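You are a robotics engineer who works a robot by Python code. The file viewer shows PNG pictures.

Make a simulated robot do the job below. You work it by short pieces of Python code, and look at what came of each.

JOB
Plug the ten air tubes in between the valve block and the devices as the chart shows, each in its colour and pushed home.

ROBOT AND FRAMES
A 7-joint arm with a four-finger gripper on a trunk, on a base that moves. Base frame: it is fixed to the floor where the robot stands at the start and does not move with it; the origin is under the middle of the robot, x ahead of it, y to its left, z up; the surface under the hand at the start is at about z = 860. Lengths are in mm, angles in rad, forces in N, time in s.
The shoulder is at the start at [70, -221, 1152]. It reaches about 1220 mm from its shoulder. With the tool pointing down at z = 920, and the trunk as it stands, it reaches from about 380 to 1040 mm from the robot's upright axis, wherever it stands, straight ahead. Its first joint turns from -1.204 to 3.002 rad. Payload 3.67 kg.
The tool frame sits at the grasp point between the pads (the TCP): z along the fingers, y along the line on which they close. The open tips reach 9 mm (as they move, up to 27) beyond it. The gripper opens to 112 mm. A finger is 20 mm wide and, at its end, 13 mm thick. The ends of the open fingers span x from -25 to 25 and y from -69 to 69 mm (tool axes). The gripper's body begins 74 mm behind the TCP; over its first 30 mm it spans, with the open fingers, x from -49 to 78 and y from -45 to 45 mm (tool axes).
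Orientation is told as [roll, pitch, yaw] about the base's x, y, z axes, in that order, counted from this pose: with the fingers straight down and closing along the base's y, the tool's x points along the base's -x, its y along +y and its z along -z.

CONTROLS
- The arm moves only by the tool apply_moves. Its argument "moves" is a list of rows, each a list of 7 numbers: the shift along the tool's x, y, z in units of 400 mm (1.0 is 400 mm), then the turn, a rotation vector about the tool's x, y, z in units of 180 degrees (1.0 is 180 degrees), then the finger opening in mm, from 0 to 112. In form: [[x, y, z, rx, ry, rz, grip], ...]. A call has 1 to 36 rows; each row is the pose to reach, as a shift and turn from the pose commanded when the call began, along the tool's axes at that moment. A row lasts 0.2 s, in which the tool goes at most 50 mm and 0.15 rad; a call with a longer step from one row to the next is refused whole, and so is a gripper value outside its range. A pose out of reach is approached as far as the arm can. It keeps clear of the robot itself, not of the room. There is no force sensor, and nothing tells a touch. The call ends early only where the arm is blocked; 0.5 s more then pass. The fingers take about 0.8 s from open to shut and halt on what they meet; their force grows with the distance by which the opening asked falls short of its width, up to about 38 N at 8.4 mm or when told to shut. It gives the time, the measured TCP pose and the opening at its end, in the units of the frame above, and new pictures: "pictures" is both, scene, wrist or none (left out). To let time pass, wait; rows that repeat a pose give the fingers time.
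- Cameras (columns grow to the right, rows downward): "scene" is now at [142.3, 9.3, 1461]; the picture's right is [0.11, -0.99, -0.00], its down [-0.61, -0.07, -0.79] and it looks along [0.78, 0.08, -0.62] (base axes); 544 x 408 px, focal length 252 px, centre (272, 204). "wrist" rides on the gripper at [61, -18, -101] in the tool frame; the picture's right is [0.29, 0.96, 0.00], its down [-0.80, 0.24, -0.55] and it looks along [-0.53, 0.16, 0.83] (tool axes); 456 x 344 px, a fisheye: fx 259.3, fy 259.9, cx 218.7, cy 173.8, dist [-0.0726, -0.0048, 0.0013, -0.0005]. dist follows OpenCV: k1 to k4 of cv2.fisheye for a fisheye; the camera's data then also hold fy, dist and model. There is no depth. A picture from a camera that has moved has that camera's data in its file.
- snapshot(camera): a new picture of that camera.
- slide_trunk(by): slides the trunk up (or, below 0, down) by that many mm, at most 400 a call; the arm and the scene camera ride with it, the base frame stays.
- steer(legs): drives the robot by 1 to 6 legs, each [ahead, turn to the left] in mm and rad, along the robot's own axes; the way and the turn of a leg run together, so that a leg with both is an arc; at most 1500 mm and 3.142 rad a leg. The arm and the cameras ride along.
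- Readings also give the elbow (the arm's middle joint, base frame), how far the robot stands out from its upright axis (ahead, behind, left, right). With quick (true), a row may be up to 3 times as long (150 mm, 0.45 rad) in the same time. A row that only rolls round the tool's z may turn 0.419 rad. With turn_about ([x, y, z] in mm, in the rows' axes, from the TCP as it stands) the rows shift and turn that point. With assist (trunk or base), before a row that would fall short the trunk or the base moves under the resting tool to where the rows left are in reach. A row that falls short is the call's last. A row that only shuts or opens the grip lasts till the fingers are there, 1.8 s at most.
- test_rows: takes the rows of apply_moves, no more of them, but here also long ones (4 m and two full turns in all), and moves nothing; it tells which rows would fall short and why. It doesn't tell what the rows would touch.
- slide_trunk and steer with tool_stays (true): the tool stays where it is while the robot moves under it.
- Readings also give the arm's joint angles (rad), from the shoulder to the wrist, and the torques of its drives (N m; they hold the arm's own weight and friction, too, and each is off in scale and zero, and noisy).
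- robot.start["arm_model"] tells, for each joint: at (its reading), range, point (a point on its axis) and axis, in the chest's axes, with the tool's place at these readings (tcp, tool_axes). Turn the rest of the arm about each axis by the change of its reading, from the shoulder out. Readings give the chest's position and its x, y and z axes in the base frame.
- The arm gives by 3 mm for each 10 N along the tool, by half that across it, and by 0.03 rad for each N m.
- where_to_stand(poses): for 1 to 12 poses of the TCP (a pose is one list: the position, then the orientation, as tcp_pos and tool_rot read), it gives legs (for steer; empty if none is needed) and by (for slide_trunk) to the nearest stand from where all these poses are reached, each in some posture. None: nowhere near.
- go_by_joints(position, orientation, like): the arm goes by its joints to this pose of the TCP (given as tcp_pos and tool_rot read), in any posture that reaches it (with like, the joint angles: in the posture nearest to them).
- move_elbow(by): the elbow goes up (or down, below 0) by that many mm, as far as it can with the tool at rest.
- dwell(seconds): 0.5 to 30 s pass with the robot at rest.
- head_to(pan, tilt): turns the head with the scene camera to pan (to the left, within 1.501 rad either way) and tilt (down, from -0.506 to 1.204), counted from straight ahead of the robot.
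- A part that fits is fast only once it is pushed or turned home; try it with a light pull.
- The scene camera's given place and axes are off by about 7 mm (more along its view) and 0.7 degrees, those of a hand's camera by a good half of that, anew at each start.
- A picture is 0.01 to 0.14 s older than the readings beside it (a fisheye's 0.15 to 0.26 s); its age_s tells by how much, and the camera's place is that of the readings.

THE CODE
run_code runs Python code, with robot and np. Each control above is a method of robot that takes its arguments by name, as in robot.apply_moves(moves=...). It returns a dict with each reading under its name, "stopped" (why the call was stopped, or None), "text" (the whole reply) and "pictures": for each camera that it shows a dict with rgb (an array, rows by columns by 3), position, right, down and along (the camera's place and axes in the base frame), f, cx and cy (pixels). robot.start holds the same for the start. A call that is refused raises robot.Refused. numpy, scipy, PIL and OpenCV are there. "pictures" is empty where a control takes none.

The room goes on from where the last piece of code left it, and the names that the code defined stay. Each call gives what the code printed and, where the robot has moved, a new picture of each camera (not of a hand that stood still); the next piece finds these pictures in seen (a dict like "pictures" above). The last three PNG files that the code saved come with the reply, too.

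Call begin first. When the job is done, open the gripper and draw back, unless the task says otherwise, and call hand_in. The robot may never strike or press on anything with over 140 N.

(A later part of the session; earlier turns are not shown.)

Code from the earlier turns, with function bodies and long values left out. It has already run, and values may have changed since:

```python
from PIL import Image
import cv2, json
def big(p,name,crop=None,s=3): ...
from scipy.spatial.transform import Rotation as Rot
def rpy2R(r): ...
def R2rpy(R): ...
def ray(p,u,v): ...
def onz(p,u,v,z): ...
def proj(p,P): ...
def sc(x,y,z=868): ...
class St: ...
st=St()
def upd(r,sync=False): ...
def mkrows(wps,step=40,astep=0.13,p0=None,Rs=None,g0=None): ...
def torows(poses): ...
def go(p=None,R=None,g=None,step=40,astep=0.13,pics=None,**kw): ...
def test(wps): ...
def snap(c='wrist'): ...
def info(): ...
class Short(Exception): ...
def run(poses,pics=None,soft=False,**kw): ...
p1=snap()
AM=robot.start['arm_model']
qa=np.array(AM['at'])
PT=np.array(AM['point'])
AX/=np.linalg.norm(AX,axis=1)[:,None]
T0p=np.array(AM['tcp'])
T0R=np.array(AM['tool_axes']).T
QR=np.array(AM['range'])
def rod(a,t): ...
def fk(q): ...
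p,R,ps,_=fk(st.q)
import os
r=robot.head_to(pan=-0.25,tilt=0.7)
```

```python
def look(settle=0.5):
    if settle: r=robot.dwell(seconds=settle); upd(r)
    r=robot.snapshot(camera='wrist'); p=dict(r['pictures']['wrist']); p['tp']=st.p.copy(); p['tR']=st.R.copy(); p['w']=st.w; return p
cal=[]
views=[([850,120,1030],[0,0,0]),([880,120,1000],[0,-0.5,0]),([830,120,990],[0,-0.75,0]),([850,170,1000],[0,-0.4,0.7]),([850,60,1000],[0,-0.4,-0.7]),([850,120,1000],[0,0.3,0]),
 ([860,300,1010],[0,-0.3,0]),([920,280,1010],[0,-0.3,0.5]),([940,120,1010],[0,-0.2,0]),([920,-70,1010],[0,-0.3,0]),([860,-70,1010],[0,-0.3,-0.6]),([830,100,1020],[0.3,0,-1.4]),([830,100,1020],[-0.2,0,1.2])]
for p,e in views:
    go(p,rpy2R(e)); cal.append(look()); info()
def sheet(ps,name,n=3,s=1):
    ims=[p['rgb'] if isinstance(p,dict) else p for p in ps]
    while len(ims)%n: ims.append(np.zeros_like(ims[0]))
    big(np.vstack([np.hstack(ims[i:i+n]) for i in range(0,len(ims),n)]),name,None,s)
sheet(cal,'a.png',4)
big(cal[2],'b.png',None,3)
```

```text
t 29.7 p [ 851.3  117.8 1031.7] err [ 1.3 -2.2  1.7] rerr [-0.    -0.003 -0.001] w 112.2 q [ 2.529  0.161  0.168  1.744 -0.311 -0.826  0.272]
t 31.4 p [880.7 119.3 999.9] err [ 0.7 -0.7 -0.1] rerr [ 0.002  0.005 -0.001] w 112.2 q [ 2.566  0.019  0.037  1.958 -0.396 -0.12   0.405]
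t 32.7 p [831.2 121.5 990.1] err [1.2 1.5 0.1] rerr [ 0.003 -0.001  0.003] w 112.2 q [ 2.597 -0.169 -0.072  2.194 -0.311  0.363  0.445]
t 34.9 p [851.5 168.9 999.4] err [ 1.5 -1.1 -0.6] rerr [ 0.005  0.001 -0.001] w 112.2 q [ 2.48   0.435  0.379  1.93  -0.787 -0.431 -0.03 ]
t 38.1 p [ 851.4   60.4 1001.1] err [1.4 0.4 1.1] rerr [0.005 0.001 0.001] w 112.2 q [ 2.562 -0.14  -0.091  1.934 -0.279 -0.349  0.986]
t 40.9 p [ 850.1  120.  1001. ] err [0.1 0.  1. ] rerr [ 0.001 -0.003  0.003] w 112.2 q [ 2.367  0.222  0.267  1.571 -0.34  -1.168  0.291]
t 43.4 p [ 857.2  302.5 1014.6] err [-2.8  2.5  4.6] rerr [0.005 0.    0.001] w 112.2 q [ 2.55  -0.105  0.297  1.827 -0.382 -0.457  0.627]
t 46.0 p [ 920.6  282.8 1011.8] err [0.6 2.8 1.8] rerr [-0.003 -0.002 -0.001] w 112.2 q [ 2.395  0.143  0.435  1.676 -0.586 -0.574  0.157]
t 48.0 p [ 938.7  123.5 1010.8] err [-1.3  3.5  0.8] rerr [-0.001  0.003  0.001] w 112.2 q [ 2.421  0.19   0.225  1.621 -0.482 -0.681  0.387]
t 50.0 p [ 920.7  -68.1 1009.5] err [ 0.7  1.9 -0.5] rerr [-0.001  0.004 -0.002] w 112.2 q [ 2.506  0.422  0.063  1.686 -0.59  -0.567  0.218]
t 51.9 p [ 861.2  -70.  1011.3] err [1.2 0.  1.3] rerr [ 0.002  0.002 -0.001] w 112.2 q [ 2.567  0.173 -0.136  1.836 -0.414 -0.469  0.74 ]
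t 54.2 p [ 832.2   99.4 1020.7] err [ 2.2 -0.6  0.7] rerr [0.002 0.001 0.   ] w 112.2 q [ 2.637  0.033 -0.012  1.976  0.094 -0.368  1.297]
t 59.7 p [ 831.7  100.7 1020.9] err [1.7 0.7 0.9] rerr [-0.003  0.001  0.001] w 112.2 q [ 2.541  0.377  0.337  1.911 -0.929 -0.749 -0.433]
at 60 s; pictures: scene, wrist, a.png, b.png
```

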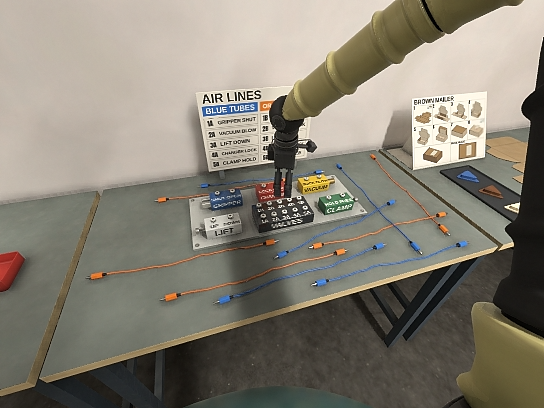

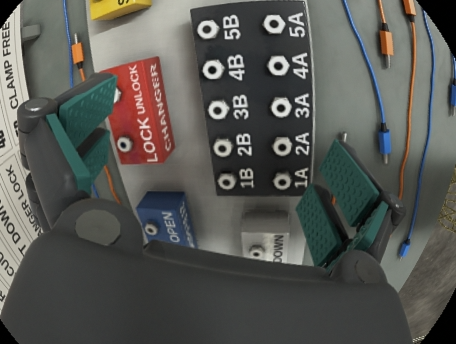

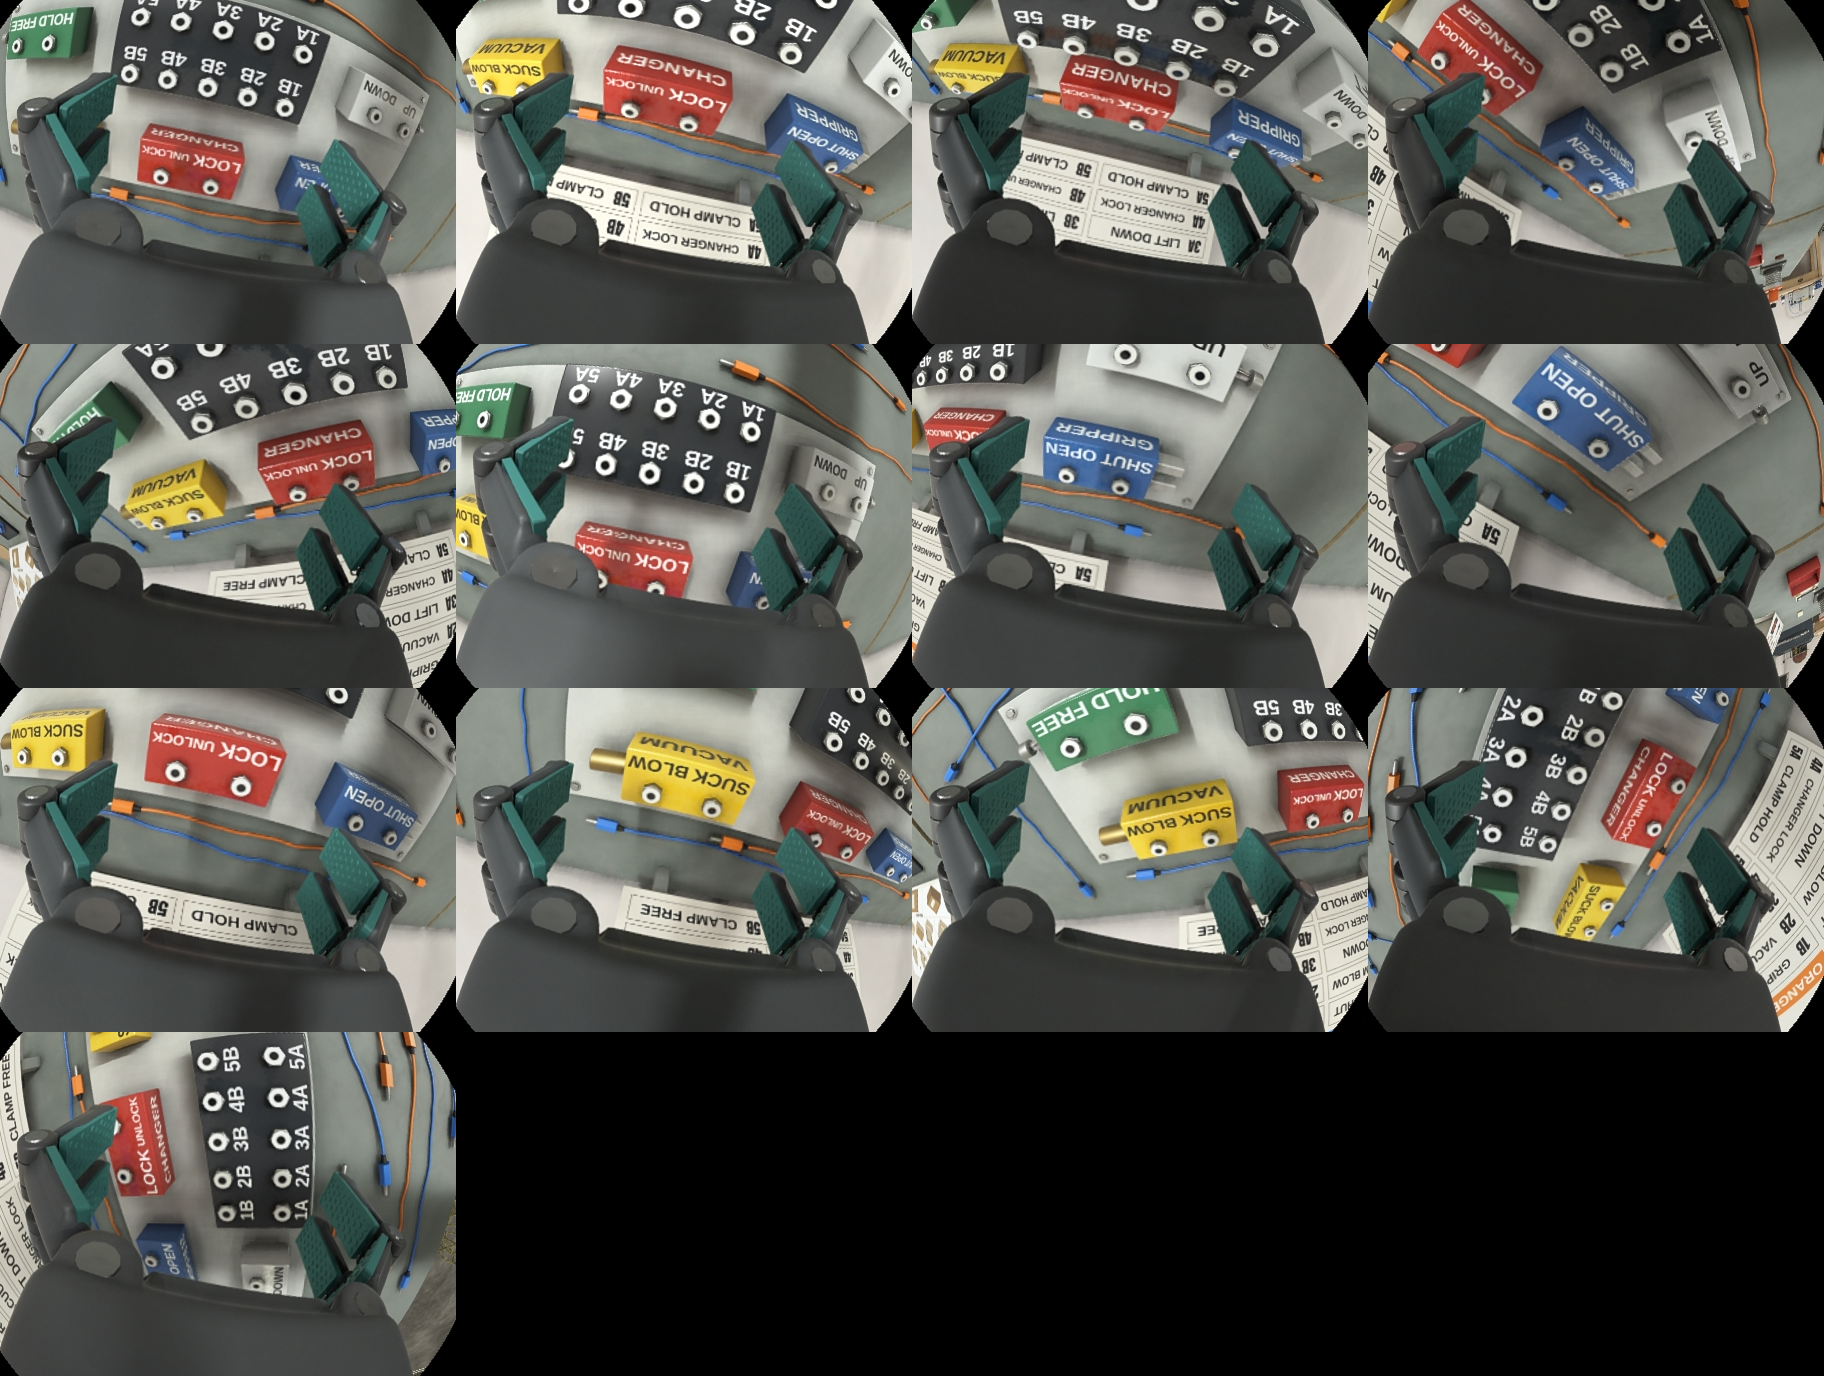

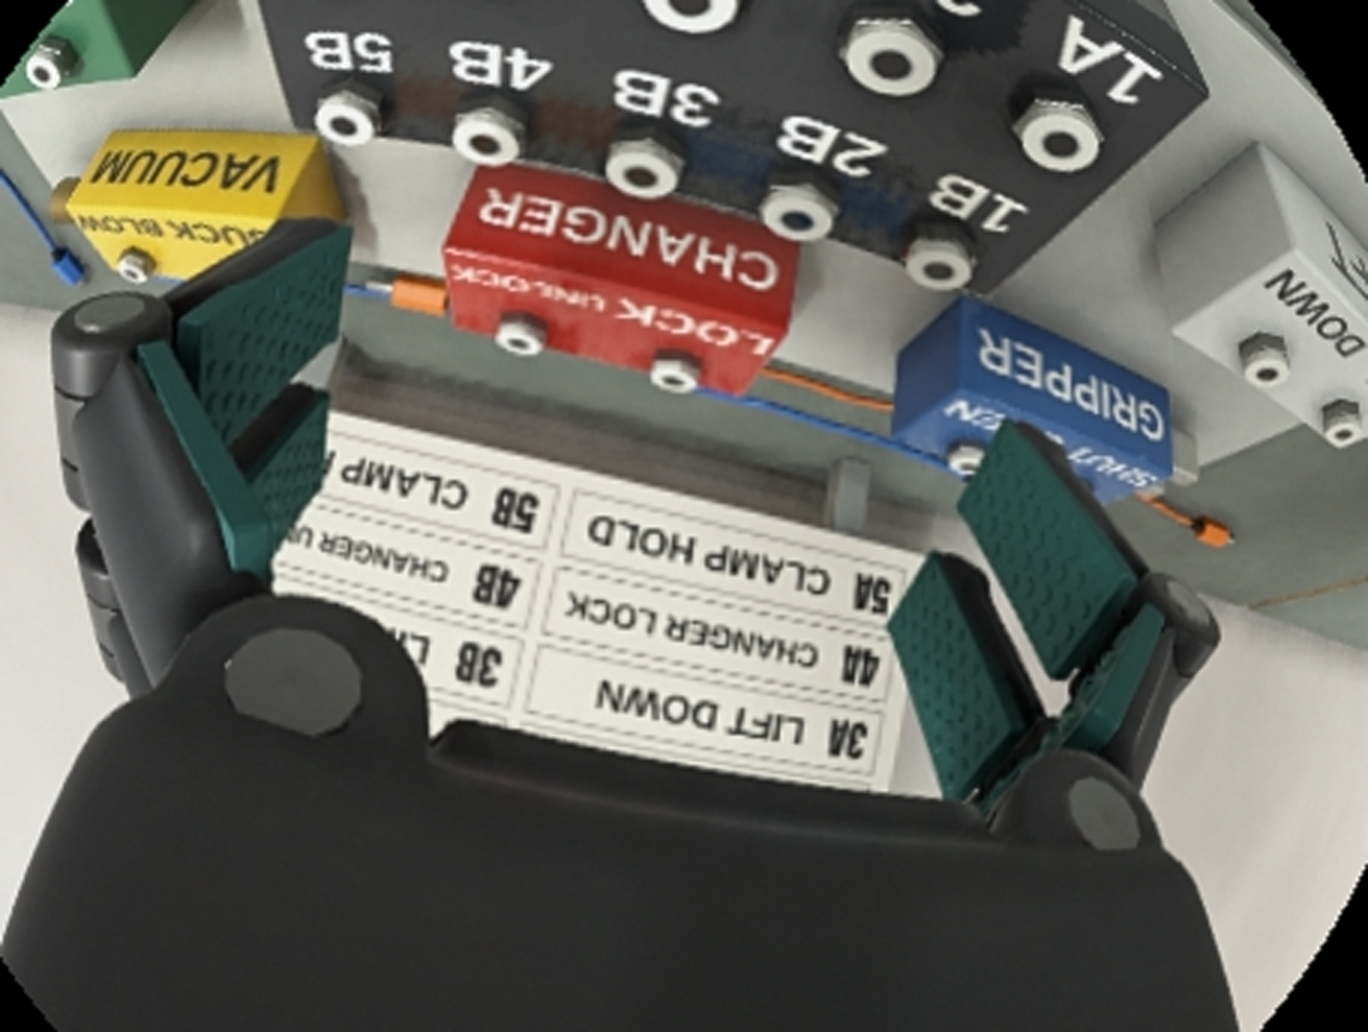

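```python
from scipy.optimize import least_squares
def tri(obs):
    A=np.zeros((3,3));b=np.zeros(3)
    for p,u,v in obs:
        d=ray(p,u,v);M=np.eye(3)-np.outer(d,d);A+=M;b+=M@p['position']
    return np.linalg.solve(A,b)
SK={}
SK['5B']=tri([(cal[0],129,74),(cal[2],115,41),(cal[12],207,29)])
SK['1B']=tri([(cal[0],285,107),(cal[2],313,90),(cal[12],226,182)])
SK['1A']=tri([(cal[0],303,55),(cal[2],353,47),(cal[12],281,182)])
SK['5A']=tri([(cal[0],139,17),(cal[5],122,49),(cal[12],273,24)])
for i in (2,3,4):
    for c in 'AB': SK[f'{i}{c}']=SK['1'+c]+(SK['5'+c]-SK['1'+c])*(i-1)/4
SK['UNLOCK']=tri([(cal[0],161,177),(cal[8],175,84),(cal[2],173,113)])
SK['LOCK']=tri([(cal[0],211,187),(cal[8],240,99),(cal[2],225,125)])
SK['OPEN']=tri([(cal[6],154,133),(cal[7],179,66),(cal[8],355,136)])
SK['SHUT']=tri([(cal[6],208,144),(cal[7],227,103),(cal[8],390,150)])
SK['DOWN']=tri([(cal[0],375,116),(cal[6],213,11),(cal[2],422,123)])
SK['UP']=tri([(cal[0],404,130),(cal[6],287,32),(cal[2],448,143)])
SK['BLOW']=tri([(cal[9],195,107),(cal[10],246,161),(cal[8],24,69)])
SK['SUCK']=tri([(cal[9],255,120),(cal[10],299,151),(cal[8],60,70)])
SK['HOLD']=tri([(cal[10],223,37),(cal[0],49,43),(cal[5],28,76)])
SK['FREE']=tri([(cal[10],158,61),(cal[0],16,46)])
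for k,v in SK.items(): print(k,v.round(1))
from scipy.ndimage import map_coordinates
def patch(p,P,ax1,ax2,n1,n2,res):
    a=(np.arange(n1)-(n1-1)/2)*res;b=(np.arange(n2)-(n2-1)/2)*res
    G=P+a[None,:,None]*ax1+b[:,None,None]*ax2
    uv=proj(p,G).astype(np.float32)
    return cv2.remap(p['rgb'],uv[...,0].copy(),uv[...,1].copy(),cv2.INTER_CUBIC,borderValue=0),uv
ex,ey,ez=np.eye(3)
rows=[]
for p in cal:
    rows.append(np.hstack([patch(p,SK[k],-ey,-ex,80,80,0.35)[0] for k in SK]))
Image.fromarray(np.vstack(rows)).save('a.png')
for p in cal[:3]:
    print(p['tR'].T@(p['position']-p['tp']),p['tR'].T@p['right'],p['tR'].T@p['along'])
```

```text
5B [854.5  33.2 910.9]
1B [846.3 177.3 913.2]
1A [793.4 175.  912.9]
5A [798.6  29.2 908.5]
2A [794.7 138.6 911.8]
2B [848.4 141.3 912.6]
3A [796.  102.1 910.7]
3B [850.4 105.3 912. ]
4A [797.3  65.7 909.6]
4B [852.5  69.2 911.4]
UNLOCK [954.1  84.5 911. ]
LOCK [952.1 138.5 910.1]
OPEN [946.1 253.4 912.1]
SHUT [943.5 306.3 911.7]
DOWN [815.3 277.6 913. ]
UP [812.  331.4 913.1]
BLOW [965.2 -85.2 909.2]
SUCK [962.3 -30.9 909. ]
HOLD [831.4 -67.1 911.4]
FREE [ 833.6 -119.3  915.7]
[  61.07949354  -17.86139109 -100.98369263] [ 2.89458153e-01  9.57211021e-01 -1.68373914e-04] [-0.52994414  0.16043252  0.83269358]
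[  61.63409627  -19.4025463  -100.9268516 ] [0.28911863 0.95729205 0.00107308] [-0.53181393  0.15966313  0.83163288]
[  61.19194531  -18.89790487 -100.56184674] [0.28770417 0.9577034  0.00106651] [-0.52930778  0.15806696  0.8335775 ]
at 60 s; pictures: a.png
```

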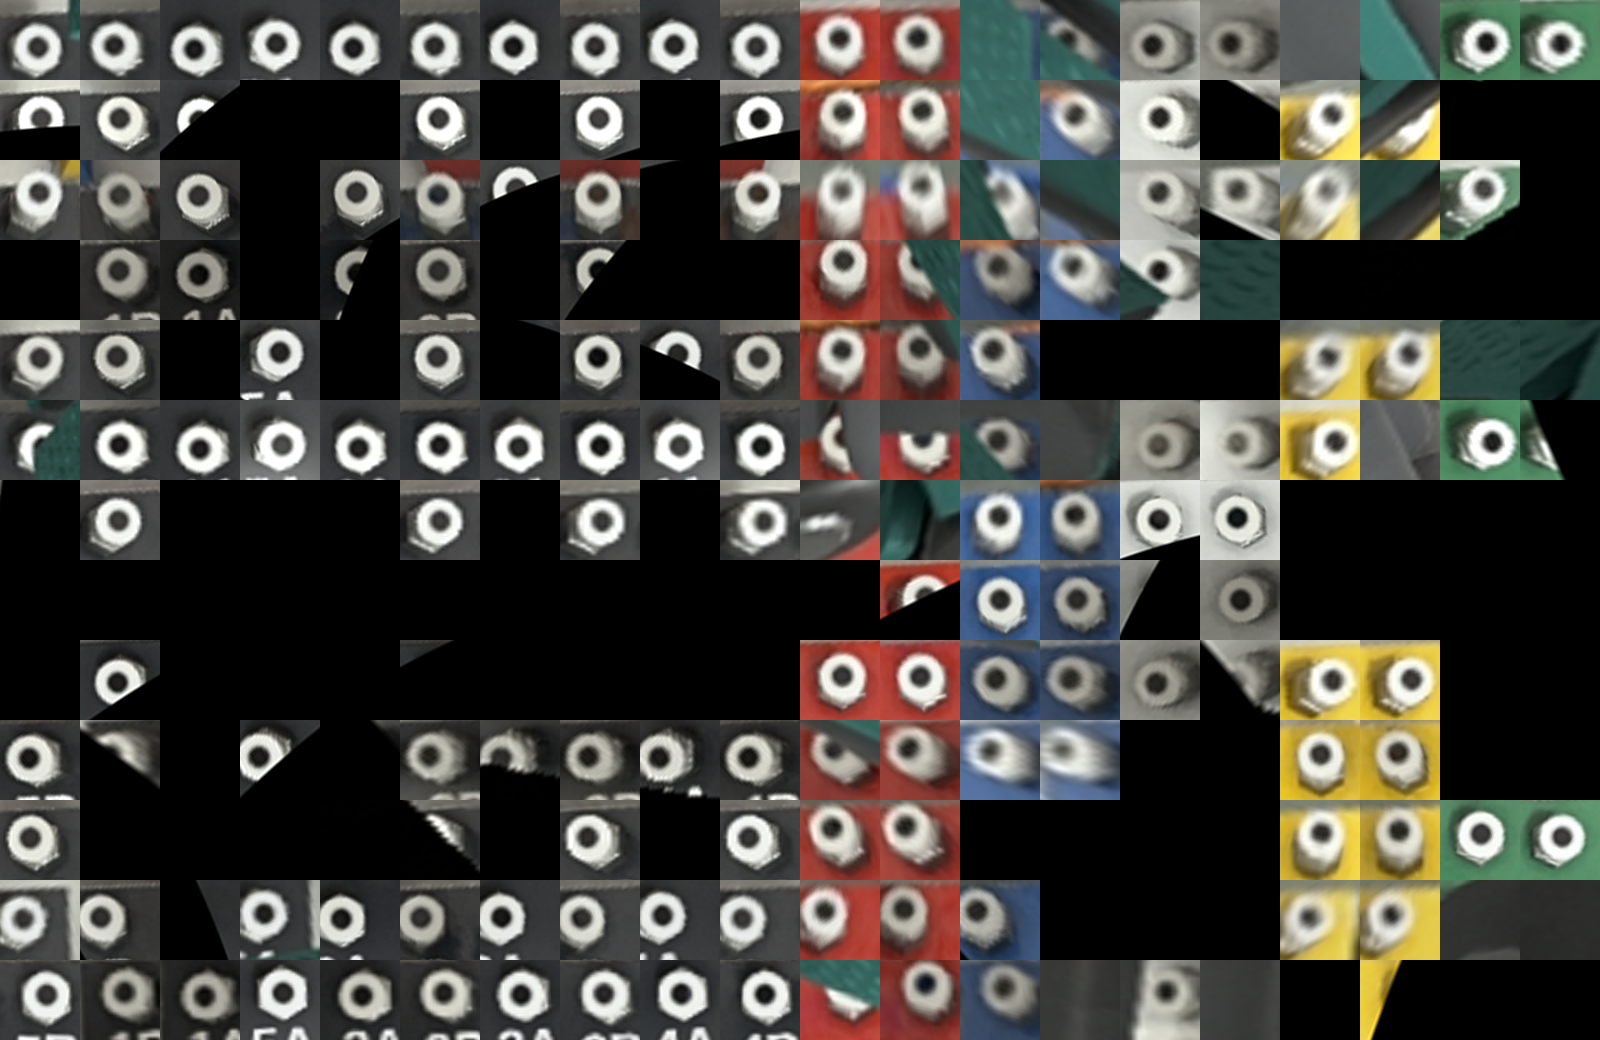

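```python
res=0.25
yy,xx=np.mgrid[-26:27,-26:27]*res; rr=np.hypot(xx,yy)
TM=cv2.GaussianBlur((rr>3.3).astype(np.float32),(0,0),2.2); TMm=(rr<6.2).astype(np.float32)
def findsock(p,P,win=8):
    n=53+2*int(win/res)
    im,uv=patch(p,P,ex,ey,n,n,res)
    g=im.min(2).astype(np.float32)*0.5+im.mean(2).astype(np.float32)*0.5
    m=cv2.matchTemplate(g+np.random.rand(*g.shape).astype(np.float32)*0.01,TM,cv2.TM_CCOEFF_NORMED,mask=TMm); m[~np.isfinite(m)]=0
    j,i=np.unravel_index(m.argmax(),m.shape)
    if i in (0,m.shape[1]-1) or j in (0,m.shape[0]-1): return None,0
    di=(m[j,i-1]-m[j,i+1])/(2*(m[j,i-1]-2*m[j,i]+m[j,i+1])); dj=(m[j-1,i]-m[j+1,i])/(2*(m[j-1,i]-2*m[j,i]+m[j+1,i]))
    c=(m.shape[0]-1)/2
    Q=P+ex*(i+di-c)*res+ey*(j+dj-c)*res
    if g[j:j+53,i:i+53][TMm>0].std()<12: return None,0
    return Q,m[j,i]
OB=[]
for i,p in enumerate(cal):
    for k in SK:
        Q,s=findsock(p,SK[k])
        if s>0.9: OB.append((i,k,proj(p,Q),s))
print(len(OB))
names=list(SK)
Rc0=np.array([[0.2886,0.9574,0.0],[-0.7965,0.2396,-0.5551],[-0.5315,0.1601,0.8318]]).T; Rc0=Rot.from_matrix(Rc0).as_matrix(); pc0=np.array([61.3,-18.4,-101])
def campose(p,x,mode):
    if mode==0: Rw=np.array([p['right'],p['down'],p['along']]).T; pw=p['position']
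    elif mode==1: Rw=p['tR']@Rc0; pw=p['tp']+p['tR']@pc0
    q=dict(p); R=Rw@Rot.from_rotvec(x[3:6]).as_matrix(); q['position']=pw+Rw@x[:3]; q['right'],q['down'],q['along']=R.T
    return q
for mode in (0,1):
    def f(x):
        cs=[campose(p,x,mode) for p in cal]; X=x[6:].reshape(-1,3)
        return np.concatenate([proj(cs[i],X[names.index(k)])-uv for i,k,uv,s in OB])
    x0=np.concatenate([np.zeros(6),np.array([SK[k] for k in names]).ravel()])
    s=least_squares(f,x0,loss='soft_l1',f_scale=0.5,x_scale='jac')
    print(mode,s.x[:6].round(4),np.sqrt(np.mean(s.fun**2)),np.median(abs(s.fun)))
    e=s.fun.reshape(-1,2); ii=np.array([o[0] for o in OB])
    print([e[ii==i].mean(0).round(1).tolist() for i in range(len(cal))])
    print(dict(zip(names,s.x[6:].reshape(-1,3).round(1).tolist())))
```

```text
132
0 [ 1.2393e+00  2.8083e+00 -2.0176e+00 -1.1800e-02 -1.3000e-03 -6.7000e-03] 0.7345037611842682 0.410758240928601
[[-1.1, 0.2], [0.3, 0.8], [-0.0, 0.3], [1.3, -1.4], [0.9, -0.6], [0.7, -0.2], [0.1, -0.9], [-0.8, 0.9], [0.1, 0.3], [0.0, -0.6], [-0.0, -0.2], [-0.2, 1.1], [-0.7, -0.2]]
{'5B': [855.6, 35.6, 917.3], '1B': [848.3, 179.1, 917.3], '1A': [794.2, 176.6, 917.0], '5A': [801.7, 32.5, 918.3], '2A': [795.9, 140.9, 916.9], '2B': [850.2, 143.2, 917.4], '3A': [797.5, 105.1, 915.1], '3B': [851.9, 107.2, 917.5], '4A': [799.5, 69.1, 916.8], '4B': [853.7, 71.3, 917.5], 'UNLOCK': [957.4, 85.6, 917.5], 'LOCK': [954.6, 139.9, 917.1], 'OPEN': [947.8, 255.3, 918.1], 'SHUT': [944.8, 309.2, 917.6], 'DOWN': [816.9, 279.0, 916.8], 'UP': [813.8, 333.2, 916.9], 'BLOW': [966.3, -84.2, 918.1], 'SUCK': [963.1, -30.1, 918.4], 'HOLD': [835.6, -67.4, 916.5], 'FREE': [838.5, -122.1, 916.1]}
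1 [-8.3920e-01  4.7741e+00 -1.6689e+00 -5.1000e-03  2.9000e-03 -4.7000e-03] 0.6886665171416426 0.3278823338984722
[[-0.3, 0.5], [-0.2, 0.3], [-0.4, -0.0], [0.1, 0.2], [1.2, -1.0], [-0.1, -0.1], [0.3, 0.2], [0.5, -1.0], [-1.1, 0.4], [0.7, 0.8], [-0.5, -0.2], [-0.1, -0.6], [1.2, -0.5]]
{'5B': [856.8, 34.8, 918.0], '1B': [848.4, 178.6, 919.1], '1A': [794.8, 176.4, 918.2], '5A': [803.0, 31.5, 917.8], '2A': [796.8, 140.3, 918.3], '2B': [850.6, 142.8, 918.6], '3A': [799.1, 104.1, 920.9], '3B': [852.5, 106.9, 918.6], '4A': [800.8, 68.1, 917.0], '4B': [854.6, 71.0, 918.4], 'UNLOCK': [956.7, 85.6, 919.2], 'LOCK': [954.5, 139.5, 918.5], 'OPEN': [948.8, 254.8, 918.6], 'SHUT': [945.5, 308.7, 918.7], 'DOWN': [816.9, 277.9, 919.2], 'UP': [814.3, 332.2, 919.0], 'BLOW': [967.1, -84.4, 917.8], 'SUCK': [964.0, -30.8, 918.0], 'HOLD': [835.8, -67.0, 918.2], 'FREE': [838.3, -121.0, 918.4]}
at 60 s; pictures: none, as the robot has not moved
```

```python
def Rcam(p): return Rot.from_matrix(np.array([p['right'],p['down'],p['along']]).T).as_matrix()
rel_p=np.array([p['tR'].T@(p['position']-p['tp']) for p in cal]); rel_R=Rot.from_matrix(np.array([p['tR'].T@Rcam(p) for p in cal]))
pcN=rel_p.mean(0); RcN=rel_R.mean().as_matrix()
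print(pcN,rel_p.std(0),(rel_R*rel_R.mean().inv()).as_rotvec().std(0))
def toolavg(p):
    R2=Rcam(p)@RcN.T; p2=p['position']-R2@pcN
    R=Rot.from_matrix(np.array([p['tR'],R2])).mean().as_matrix()
    return (p['tp']+p2)/2,R
def setcam(p,pw,Rw):
    q=dict(p); q['position']=pw; q['right'],q['down'],q['along']=Rw.T; return q
def BA(cal,OB):
    nv=len(cal); TA=[toolavg(p) for p in cal]
    oi=np.array([o[0] for o in OB]); ok=np.array([names.index(o[1]) for o in OB]); ouv=np.array([o[2] for o in OB])
    def f(x):
        pc=pcN+x[:3]; Rc=Rot.from_rotvec(x[3:6]).as_matrix()@RcN
        X=np.c_[x[7:47].reshape(-1,2),np.full(20,x[6])]; D=x[47:].reshape(-1,6); out=[]
        for i in range(nv):
            R=Rot.from_rotvec(D[i,3:]).as_matrix()@TA[i][1]; t=TA[i][0]+D[i,:3]
            c=setcam(cal[i],t+R@pc,R@Rc); m=oi==i
            out.append(((proj(c,X[ok[m]])-ouv[m])/0.15).ravel())
        out+= [(D[:,:3]/0.35).ravel(),(D[:,3:]/0.0012).ravel(),x[:3]/3,x[3:6]/0.006]
        return np.concatenate(out)
    x0=np.concatenate([np.zeros(6),[918],np.array([SK[k][:2] for k in names]).ravel(),np.zeros(6*nv)])
    s=least_squares(f,x0,loss='soft_l1',f_scale=1.5,x_scale='jac')
    cov=np.linalg.inv(s.jac.T@s.jac)
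    print('ext',s.x[:7].round(4),'sd',np.sqrt(np.diag(cov))[:7].round(4))
    print('px',np.sqrt(np.mean(s.fun[:2*len(OB)]**2))*0.15,np.median(abs(s.fun[:2*len(OB)]))*0.15,'pose',s.x[47:].reshape(-1,6).std(0).round(4))
    return s
s=BA(cal,OB)
for k,v in zip(names,s.x[7:47].reshape(-1,2)): SK[k]=np.array([*v,s.x[6]])
a=SK['1B']-SK['5B']; th=np.arctan2(-a[0],a[1]); print(th)
for k in SK: print(k,(rod(ez,-th)@(SK[k]-SK['3B'])).round(1))
```

```text
[  61.24162138  -18.84026995 -101.1541136 ] [0.98171952 1.12343805 0.84884162] [0.00107393 0.00089994 0.00127789]
ext [-1.922200e+00  1.037100e+00 -3.503800e+00 -1.200000e-03 -9.300000e-03
 -5.500000e-03  9.180893e+02] sd [0.2291 0.2284 0.4645 0.0006 0.0007 0.0009 0.4822]
px 0.06214663883716545 0.03471803444038102 pose [0.3677 0.4071 0.4189 0.0006 0.0006 0.0008]
0.053448079930076456
5B [  0. -72.   0.]
1B [ 0. 72.  0.]
1A [-54.1  72.    0. ]
5A [-53.9 -71.9   0. ]
2A [-54.  36.   0.]
2B [-0. 36.  0.]
3A [-54.   0.   0.]
3B [0. 0. 0.]
4A [-54.  -35.9   0. ]
4B [ -0. -36.   0.]
UNLOCK [103.9 -27.1   0. ]
LOCK [103.9  26.9   0. ]
OPEN [103.9 143.    0. ]
SHUT [103.9 197.    0. ]
DOWN [-26.1 173.1   0. ]
UP [-26.1 227.3   0. ]
BLOW [ 103.9 -197.1    0. ]
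SUCK [ 103.9 -143.1    0. ]
HOLD [ -25.9 -172.9    0. ]
FREE [ -26.  -226.9    0. ]
at 60 s; pictures: none, as the robot has not moved
```

```python
PC=pcN+s.x[:3]; RC=Rot.from_rotvec(s.x[3:6]).as_matrix()@RcN
BM={f'{i}{c}':np.array([-54 if c=='A' else 0,36*(3-i),0.]) for i in range(1,6) for c in 'AB'}
BM.update({k:np.array([*v,0.]) for k,v in dict(UNLOCK=(104,-27),LOCK=(104,27),OPEN=(104,143),SHUT=(104,197),DOWN=(-26,173),UP=(-26,227),BLOW=(104,-197),SUCK=(104,-143),HOLD=(-26,-173),FREE=(-26,-227)).items()})
B=St(); B.o=SK['3B'].copy(); B.th=th
def b2w(v): return B.o+rod(ez,B.th)@np.asarray(v,float)
def w2b(v): return rod(ez,-B.th)@(np.asarray(v,float)-B.o)
def sock(k): return b2w(BM[k])
def fix(p):
    t,R=toolavg(p); q=setcam(p,t+R@PC,R@RC); q['t']=t; q['R']=R; return q
_look=look
def look(settle=0.5): return fix(_look(settle))
cal2=[fix(p) for p in cal]
def toolcam(p): return setcam(p,PC,RC)
go([760,150,1020],rpy2R([0,0,0]))
go([730,150,930],rpy2R([0,0.35,0])); v1=look(); info()
go([735,170,930],rpy2R([0,-0.3,0])); v2=look(); info()
go([680,150,930],rpy2R([0,0.1,0]),g=18); v3=look(1); info()
big(v1,'a.png');big(v2,'b.png');big(v3,'c.png')
```

```text
t 63.7 p [726.7 149.1 932.1] err [-3.3 -0.9  2.1] rerr [ 0.003  0.    -0.001] w 112.2 q [ 2.407  0.218  0.265  1.888 -0.358 -0.955  0.398]
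t 66.1 p [734.1 170.5 930.5] err [-0.9  0.5  0.5] rerr [ 0.006 -0.    -0.   ] w 112.2 q [ 2.592 -0.058  0.11   2.211 -0.511 -0.093  0.639]
t 69.1 p [680.9 151.4 930.1] err [0.9 1.4 0.1] rerr [ 0.002 -0.001 -0.001] w 17.9 q [ 2.545  0.183  0.213  2.14  -0.478 -0.586  0.524]
at 69 s; pictures: scene, wrist, a.png, b.png, c.png
```

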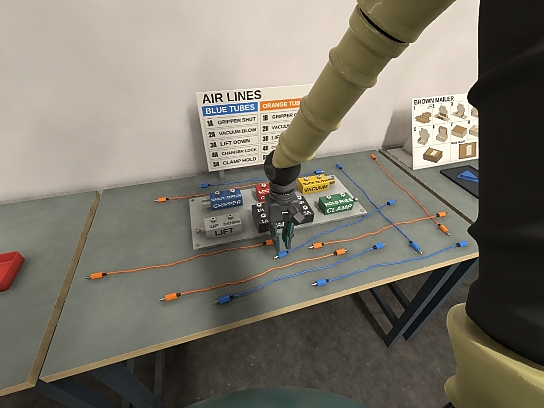

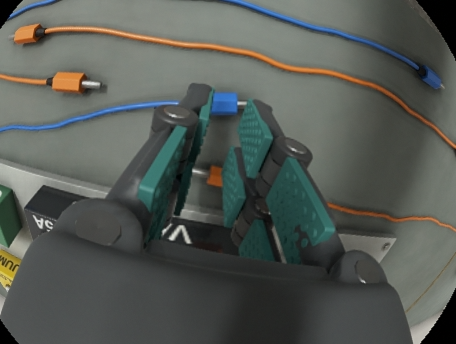

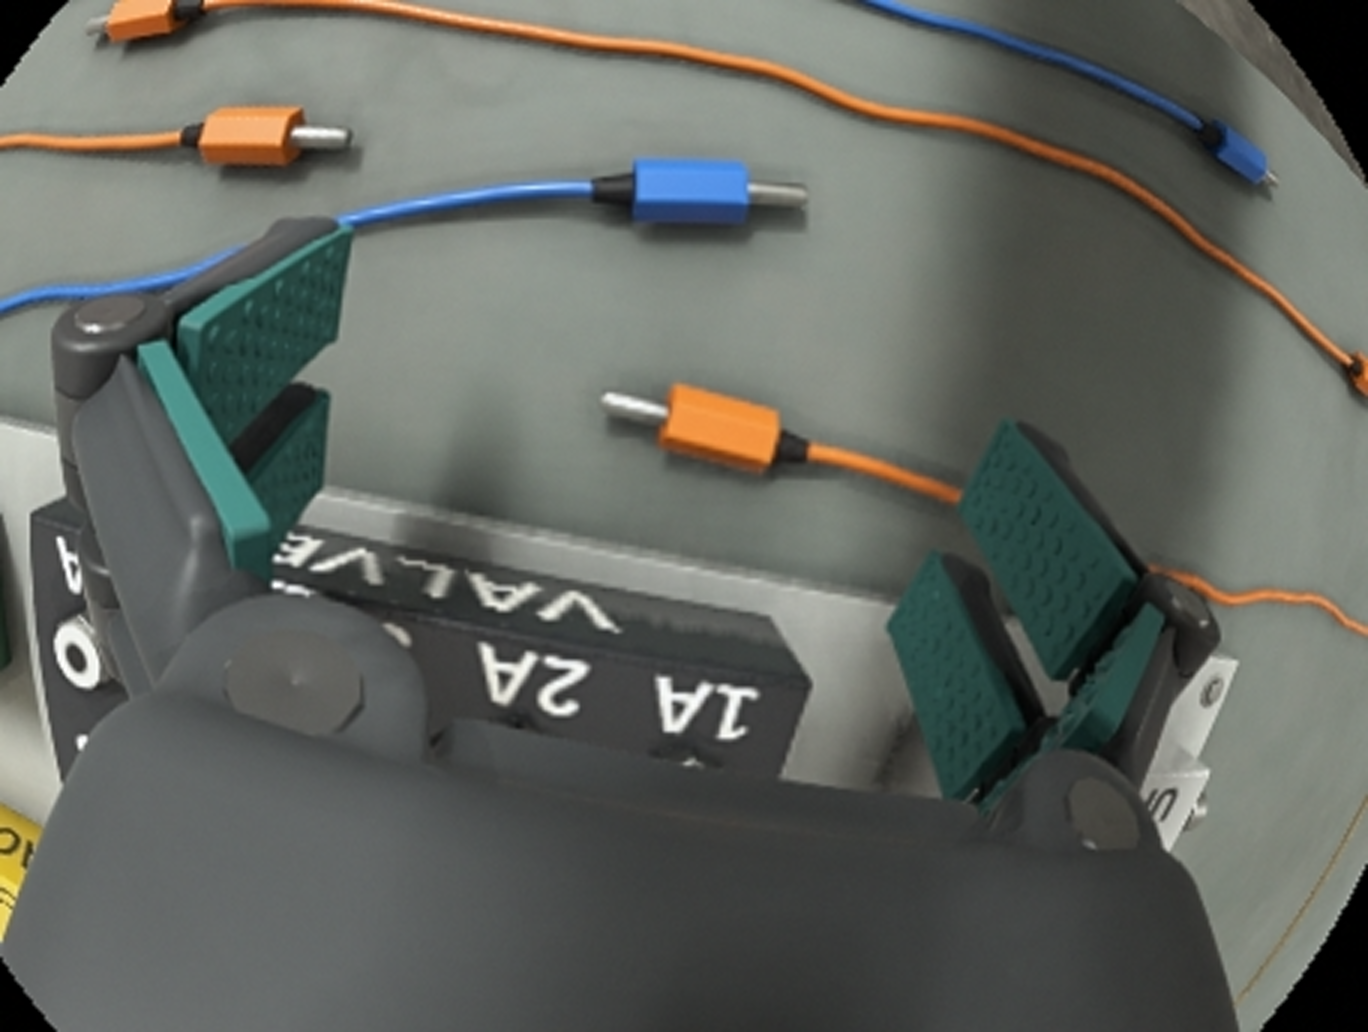

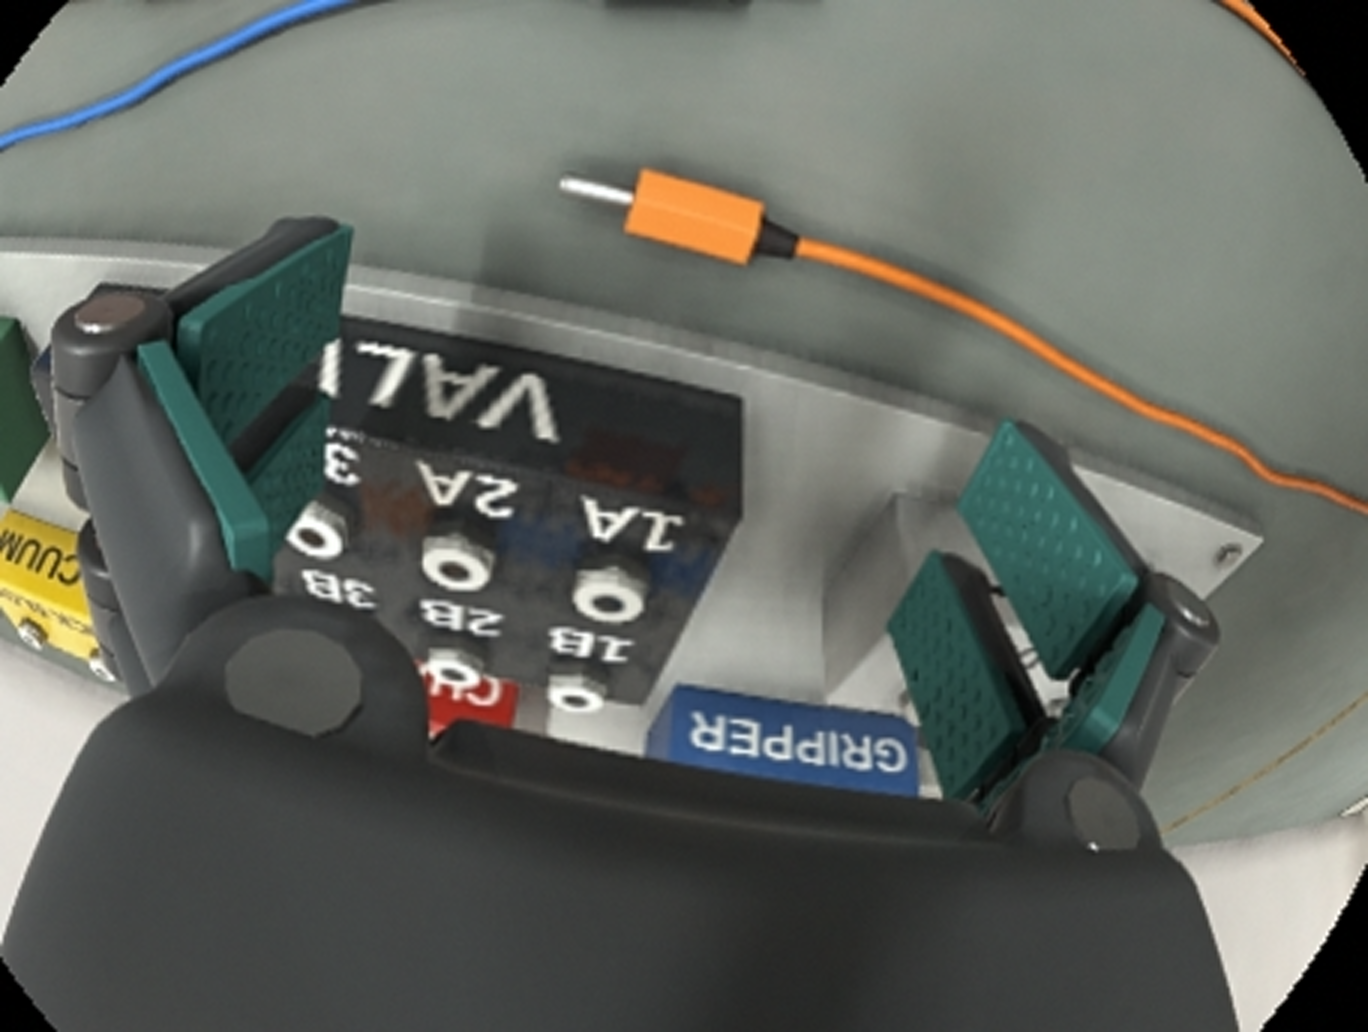

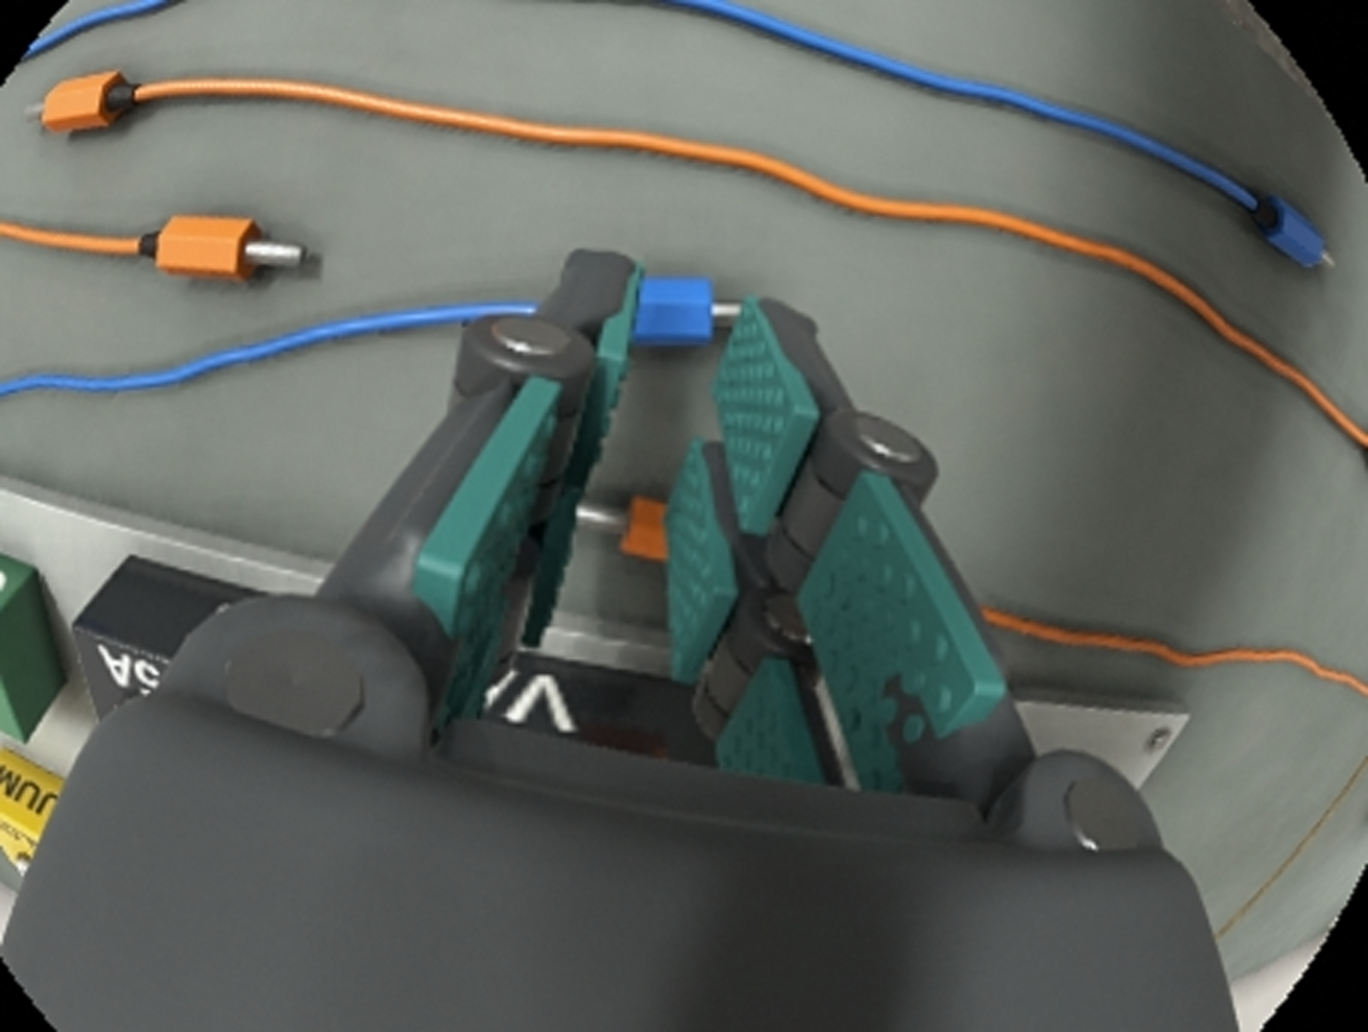

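```python
def U(p,X,Y,s=3): return (p,(X+.5)/s-.5,(Y+.5)/s-.5)
tip=tri([U(v1,602,401),U(v2,560,183)]); boot=tri([U(v1,807,451),U(v2,797,246)])
print(tip,boot,np.linalg.norm(tip-boot))
print('blk corner',w2b(tri([U(v1,811,683),U(v2,742,518)])),w2b(tri([U(v1,770,616),U(v2,742,398)])))
print('plate corner',w2b(tri([U(v1,1237,659),U(v2,1262,538),U(v3,1189,714)])))
t3=toolcam(v3)
def ony(p,u,v,y):
    d=ray(p,u,v); return p['position']+d*(y-p['position'][1])/d[1]
def onx(p,u,v,x):
    d=ray(p,u,v); return p['position']+d*(x-p['position'][0])/d[0]
for X,Y in [(751,298),(712,372),(816,411),(760,531),(700,440),(665,517),(735,592),(690,680)]:
    print((X,Y),ony(*U(t3,X,Y),9).round(1))
print(onx(*U(t3,751,298),25),onx(*U(t3,643,265),25),onx(*U(t3,665,517),-25),onx(*U(t3,700,440),-5))
t1=toolcam(v1)
for X,Y in [(1005,421),(958,510),(935,551),(887,627)]: print(ony(*U(t1,X,Y),56).round(1))
d=(tip-boot)/np.linalg.norm(tip-boot); d[2]=0; nn=np.cross(ez,d); c=(tip+boot)/2
ims=[patch(v,c,d,-nn,700,300,0.1)[0] for v in (v1,v2)]
Image.fromarray(np.vstack(ims)).save('a.png')
```

```text
[723.61789772 141.99131618 866.85114456] [721.83793375 194.0814582  867.22485982] 52.12188437277469
blk corner [-81.9935865   94.93167835  -9.83127087] [-82.85033813  94.40162934 -46.83734124]
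plate corner [-92.21589579 297.59759001 -47.49472699]
(751, 298) [25.7  9.  22.1]
(712, 372) [ 6.7  9.  31.8]
(816, 411) [ 29.9   9.  -30.3]
(760, 531) [ 13.    9.  -29.6]
(700, 440) [-2.3  9.  20.2]
(665, 517) [-23.5   9.   25.4]
(735, 592) [  4.2   9.  -30.7]
(690, 680) [-13.1   9.  -29.7]
[25.          9.58349662 24.90380604] [ 25.         -10.05318819  25.20317493] [-25.           9.48515813  27.75113673] [-5.         10.1970353  25.77404891]
[24.8 56.   7.3]
[ 5.5 56.   7. ]
[-4.  56.   6.9]
[-24.3  56.    7.5]
at 69 s; pictures: a.png
```

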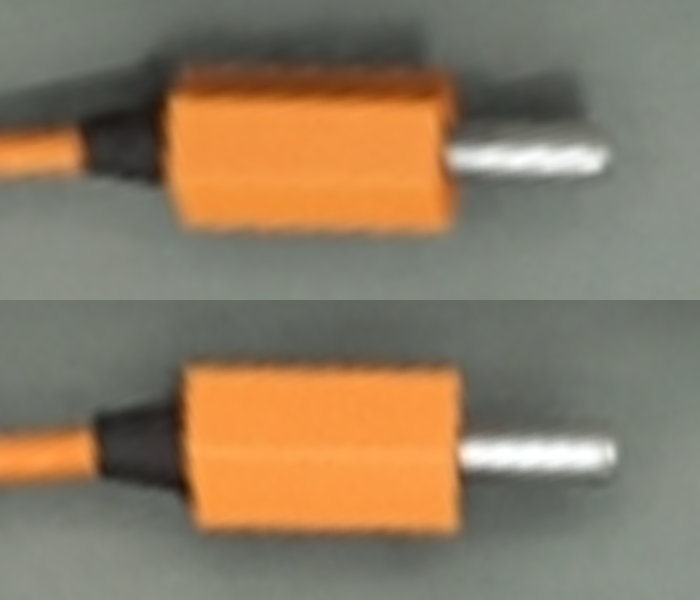

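```python
def locate(p,keys=None,win=5,minsc=0.88,verbose=True):
    # refine the camera pose from the ports (board fixed); returns picture with corrected camera and tool pose
    obs=[]
    for k in (keys or BM):
        uv=proj(p,sock(k))
        if not(5<uv[0]<451 and 5<uv[1]<300): continue
        Q,sc_=findsock(p,sock(k),win)
        if sc_>minsc: obs.append((k,proj(p,Q),Q-sock(k)))
    if not obs: 
        if verbose: print('no ports seen')
        return dict(p,n=0)
    X=np.array([sock(o[0]) for o in obs]);uv=np.array([o[1] for o in obs])
    def mk(x):
        R=Rot.from_rotvec(x[3:]).as_matrix()@p['R']; t=p['t']+x[:3]
        q=setcam(p,t+R@PC,R@RC); q['t']=t;q['R']=R; return q
    def f(x): return np.concatenate([((proj(mk(x),X)-uv)/0.1).ravel(),x[:3]/1.0,x[3:]/0.0015])
    s=least_squares(f,np.zeros(6),loss='soft_l1',f_scale=2,x_scale=[1,1,1,.003,.003,.003])
    q=mk(s.x); q['n']=len(obs); q['dx']=s.x
    if verbose: print('locate',[o[0] for o in obs],'dx',s.x[:3].round(1),s.x[3:].round(4),'px',(np.sqrt(np.mean(s.fun[:-6]**2))*0.1).round(2))
    return q
pp=dict(p1); pp['tp']=np.array([857.5,118.3,1060.]); pp['tR']=rpy2R([-0.001,-0.197,-0.001]); pp=fix(pp)
for k in BM:
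    Q,sc_=findsock(pp,sock(k),10)
    if sc_>0.9: print(k,(Q-sock(k)).round(1))
_=locate(v2)
def chest():
    return np.array(st.r['chest position']),np.array(st.r['chest axes']).T
def ik(p,R,q0,ch=None,it=60,pref=None):
    cp,cR=ch or chest(); pl=cR.T@(np.asarray(p,float)-cp); Rl=cR.T@R; q=np.array(q0,float)
    for _ in range(it):
        a,Ra,ps,axs=fk(q)
        e=np.r_[(pl-a)/300,Rot.from_matrix(Rl@Ra.T).as_rotvec()]
        if np.linalg.norm(e)<2e-4: break
        J=np.vstack([np.cross(axs,a-ps).T/300,axs.T]); w=np.ones(7)
        for _2 in range(3):
            Jw=J*w; dq=w*(Jw.T@np.linalg.solve(Jw@Jw.T+1e-3*np.eye(6),e))
            bad=((q+dq<QR[:,0])&(q<=QR[:,0]+1e-6))|((q+dq>QR[:,1])&(q>=QR[:,1]-1e-6))
            if not bad.any(): break
            w[bad]=0
        dq*=min(1,0.4/max(abs(dq).max(),1e-9)); q=np.clip(q+dq,QR[:,0],QR[:,1])
    return q,np.linalg.norm(e)
ZT=860.; K1=np.array([-25,0,26.5])
def Rpick(dw,beta):
    # tool orientation that holds a plug (direction dw, lying flat) at angle beta to the fingers
    dw=np.array([dw[0],dw[1],0.]);dw/=np.linalg.norm(dw)
    z=np.cos(beta)*dw-np.sin(beta)*ez; x=np.sin(beta)*dw+np.cos(beta)*ez
    return np.array([x,np.cross(z,x),z]).T
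def Rins(yaw,beta): return rpy2R([0,-beta,yaw])
be=np.radians(28)
R=Rpick([0,-1,0],be); p=np.array([723,174,ZT+1.5])-R@K1
q,e=ik(p,R,st.q); print(p,q.round(2),e,fk(q)[2][3]+chest()[0])
print(test([([700,150,1000],st.cR,30),(p+[0,0,100],R,30),(p,R,30),(p+[0,0,120],R,30),([800,179,1020],Rins(np.pi/2,be),30),([830,179,1000],Rins(0,be),30)]))
```

```text
1A [1.  0.7 0. ]
1B [1.1 0.8 0. ]
2A [1.  0.7 0. ]
2B [1.2 0.7 0. ]
3B [1.2 0.6 0. ]
4B [1.1 0.5 0. ]
5B [1.1 0.5 0. ]
UNLOCK [1.6 0.4 0. ]
LOCK [1.9 0.6 0. ]
OPEN [2.1 1.5 0. ]
DOWN [1.  1.4 0. ]
UP [1.  1.9 0. ]
HOLD [1.1 0.9 0. ]
FREE [1.1 1.3 0. ]
locate ['1A', '1B', '2A', '2B', '3A'] dx [-0.5  0.1  0.9] [0.0002 0.0009 0.0006] px 0.1
[723.         185.66132214 896.01468624] [ 2.24 -0.24  0.37  1.88 -1.08 -1.36 -0.26] 1.1008021925026417e-06 [ 570.55920766  237.30483914 1435.71915986]
every row is in reach
at 69 s; pictures: scene, wrist
```

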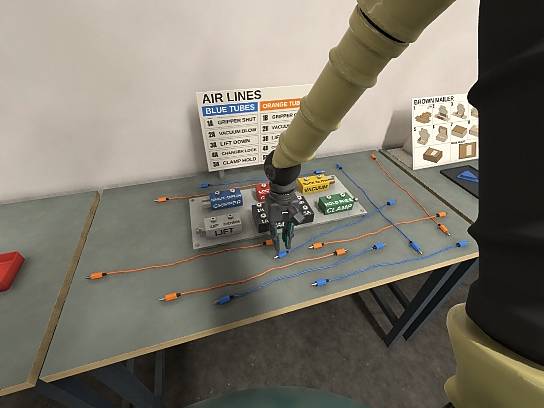

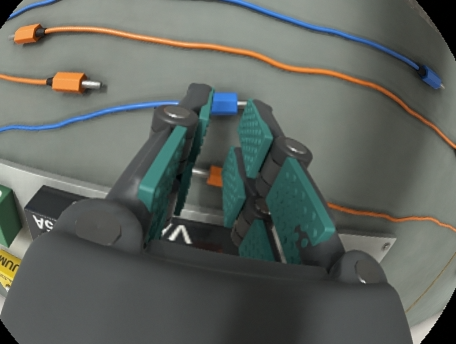

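```python
go([680,150,1050],g=14)
Rp=Rpick([0,-1,0],be)
go([620,50,1250],Rp); info()
r=robot.head_to(pan=-0.35,tilt=0.4); s1=r['pictures']['scene']; upd(r)
def drawbox(p,t,R,s=3):
    im=cv2.resize(p['rgb'],None,fx=s,fy=s,interpolation=cv2.INTER_CUBIC)
    return im
# rectify on the tool's x-z plane
im,_=patch(s1,st.p+st.R@np.array([0,0,-130]),-st.R[:,2],-st.R[:,0],900,600,0.5)
for k in range(-50,351,50):
    u=int(449.5+(k-130)/0.5); cv2.line(im,(u,0),(u,599),(255,255,0),1); cv2.putText(im,str(-k),(u+2,12),0,0.4,(255,0,0))
for k in range(-100,101,50):
    v=int(299.5-k/0.5); cv2.line(im,(0,v),(899,v),(255,255,0),1); cv2.putText(im,str(k),(2,v-2),0,0.4,(255,0,0))
Image.fromarray(im).save('a.png')
print(st.R.T@(s1['position']-st.p))
big(s1,'b.png',None,2)
```

```text
t 73.4 p [ 622.9   50.4 1249.3] err [ 2.9  0.4 -0.7] rerr [ 0.005 -0.001 -0.003] w 14.0 q [ 2.923  0.159  0.426  2.183 -1.117 -1.637 -0.656]
[  98.38481293  393.57905018 -317.93944368]
at 75 s; pictures: scene, wrist, a.png, b.png
```

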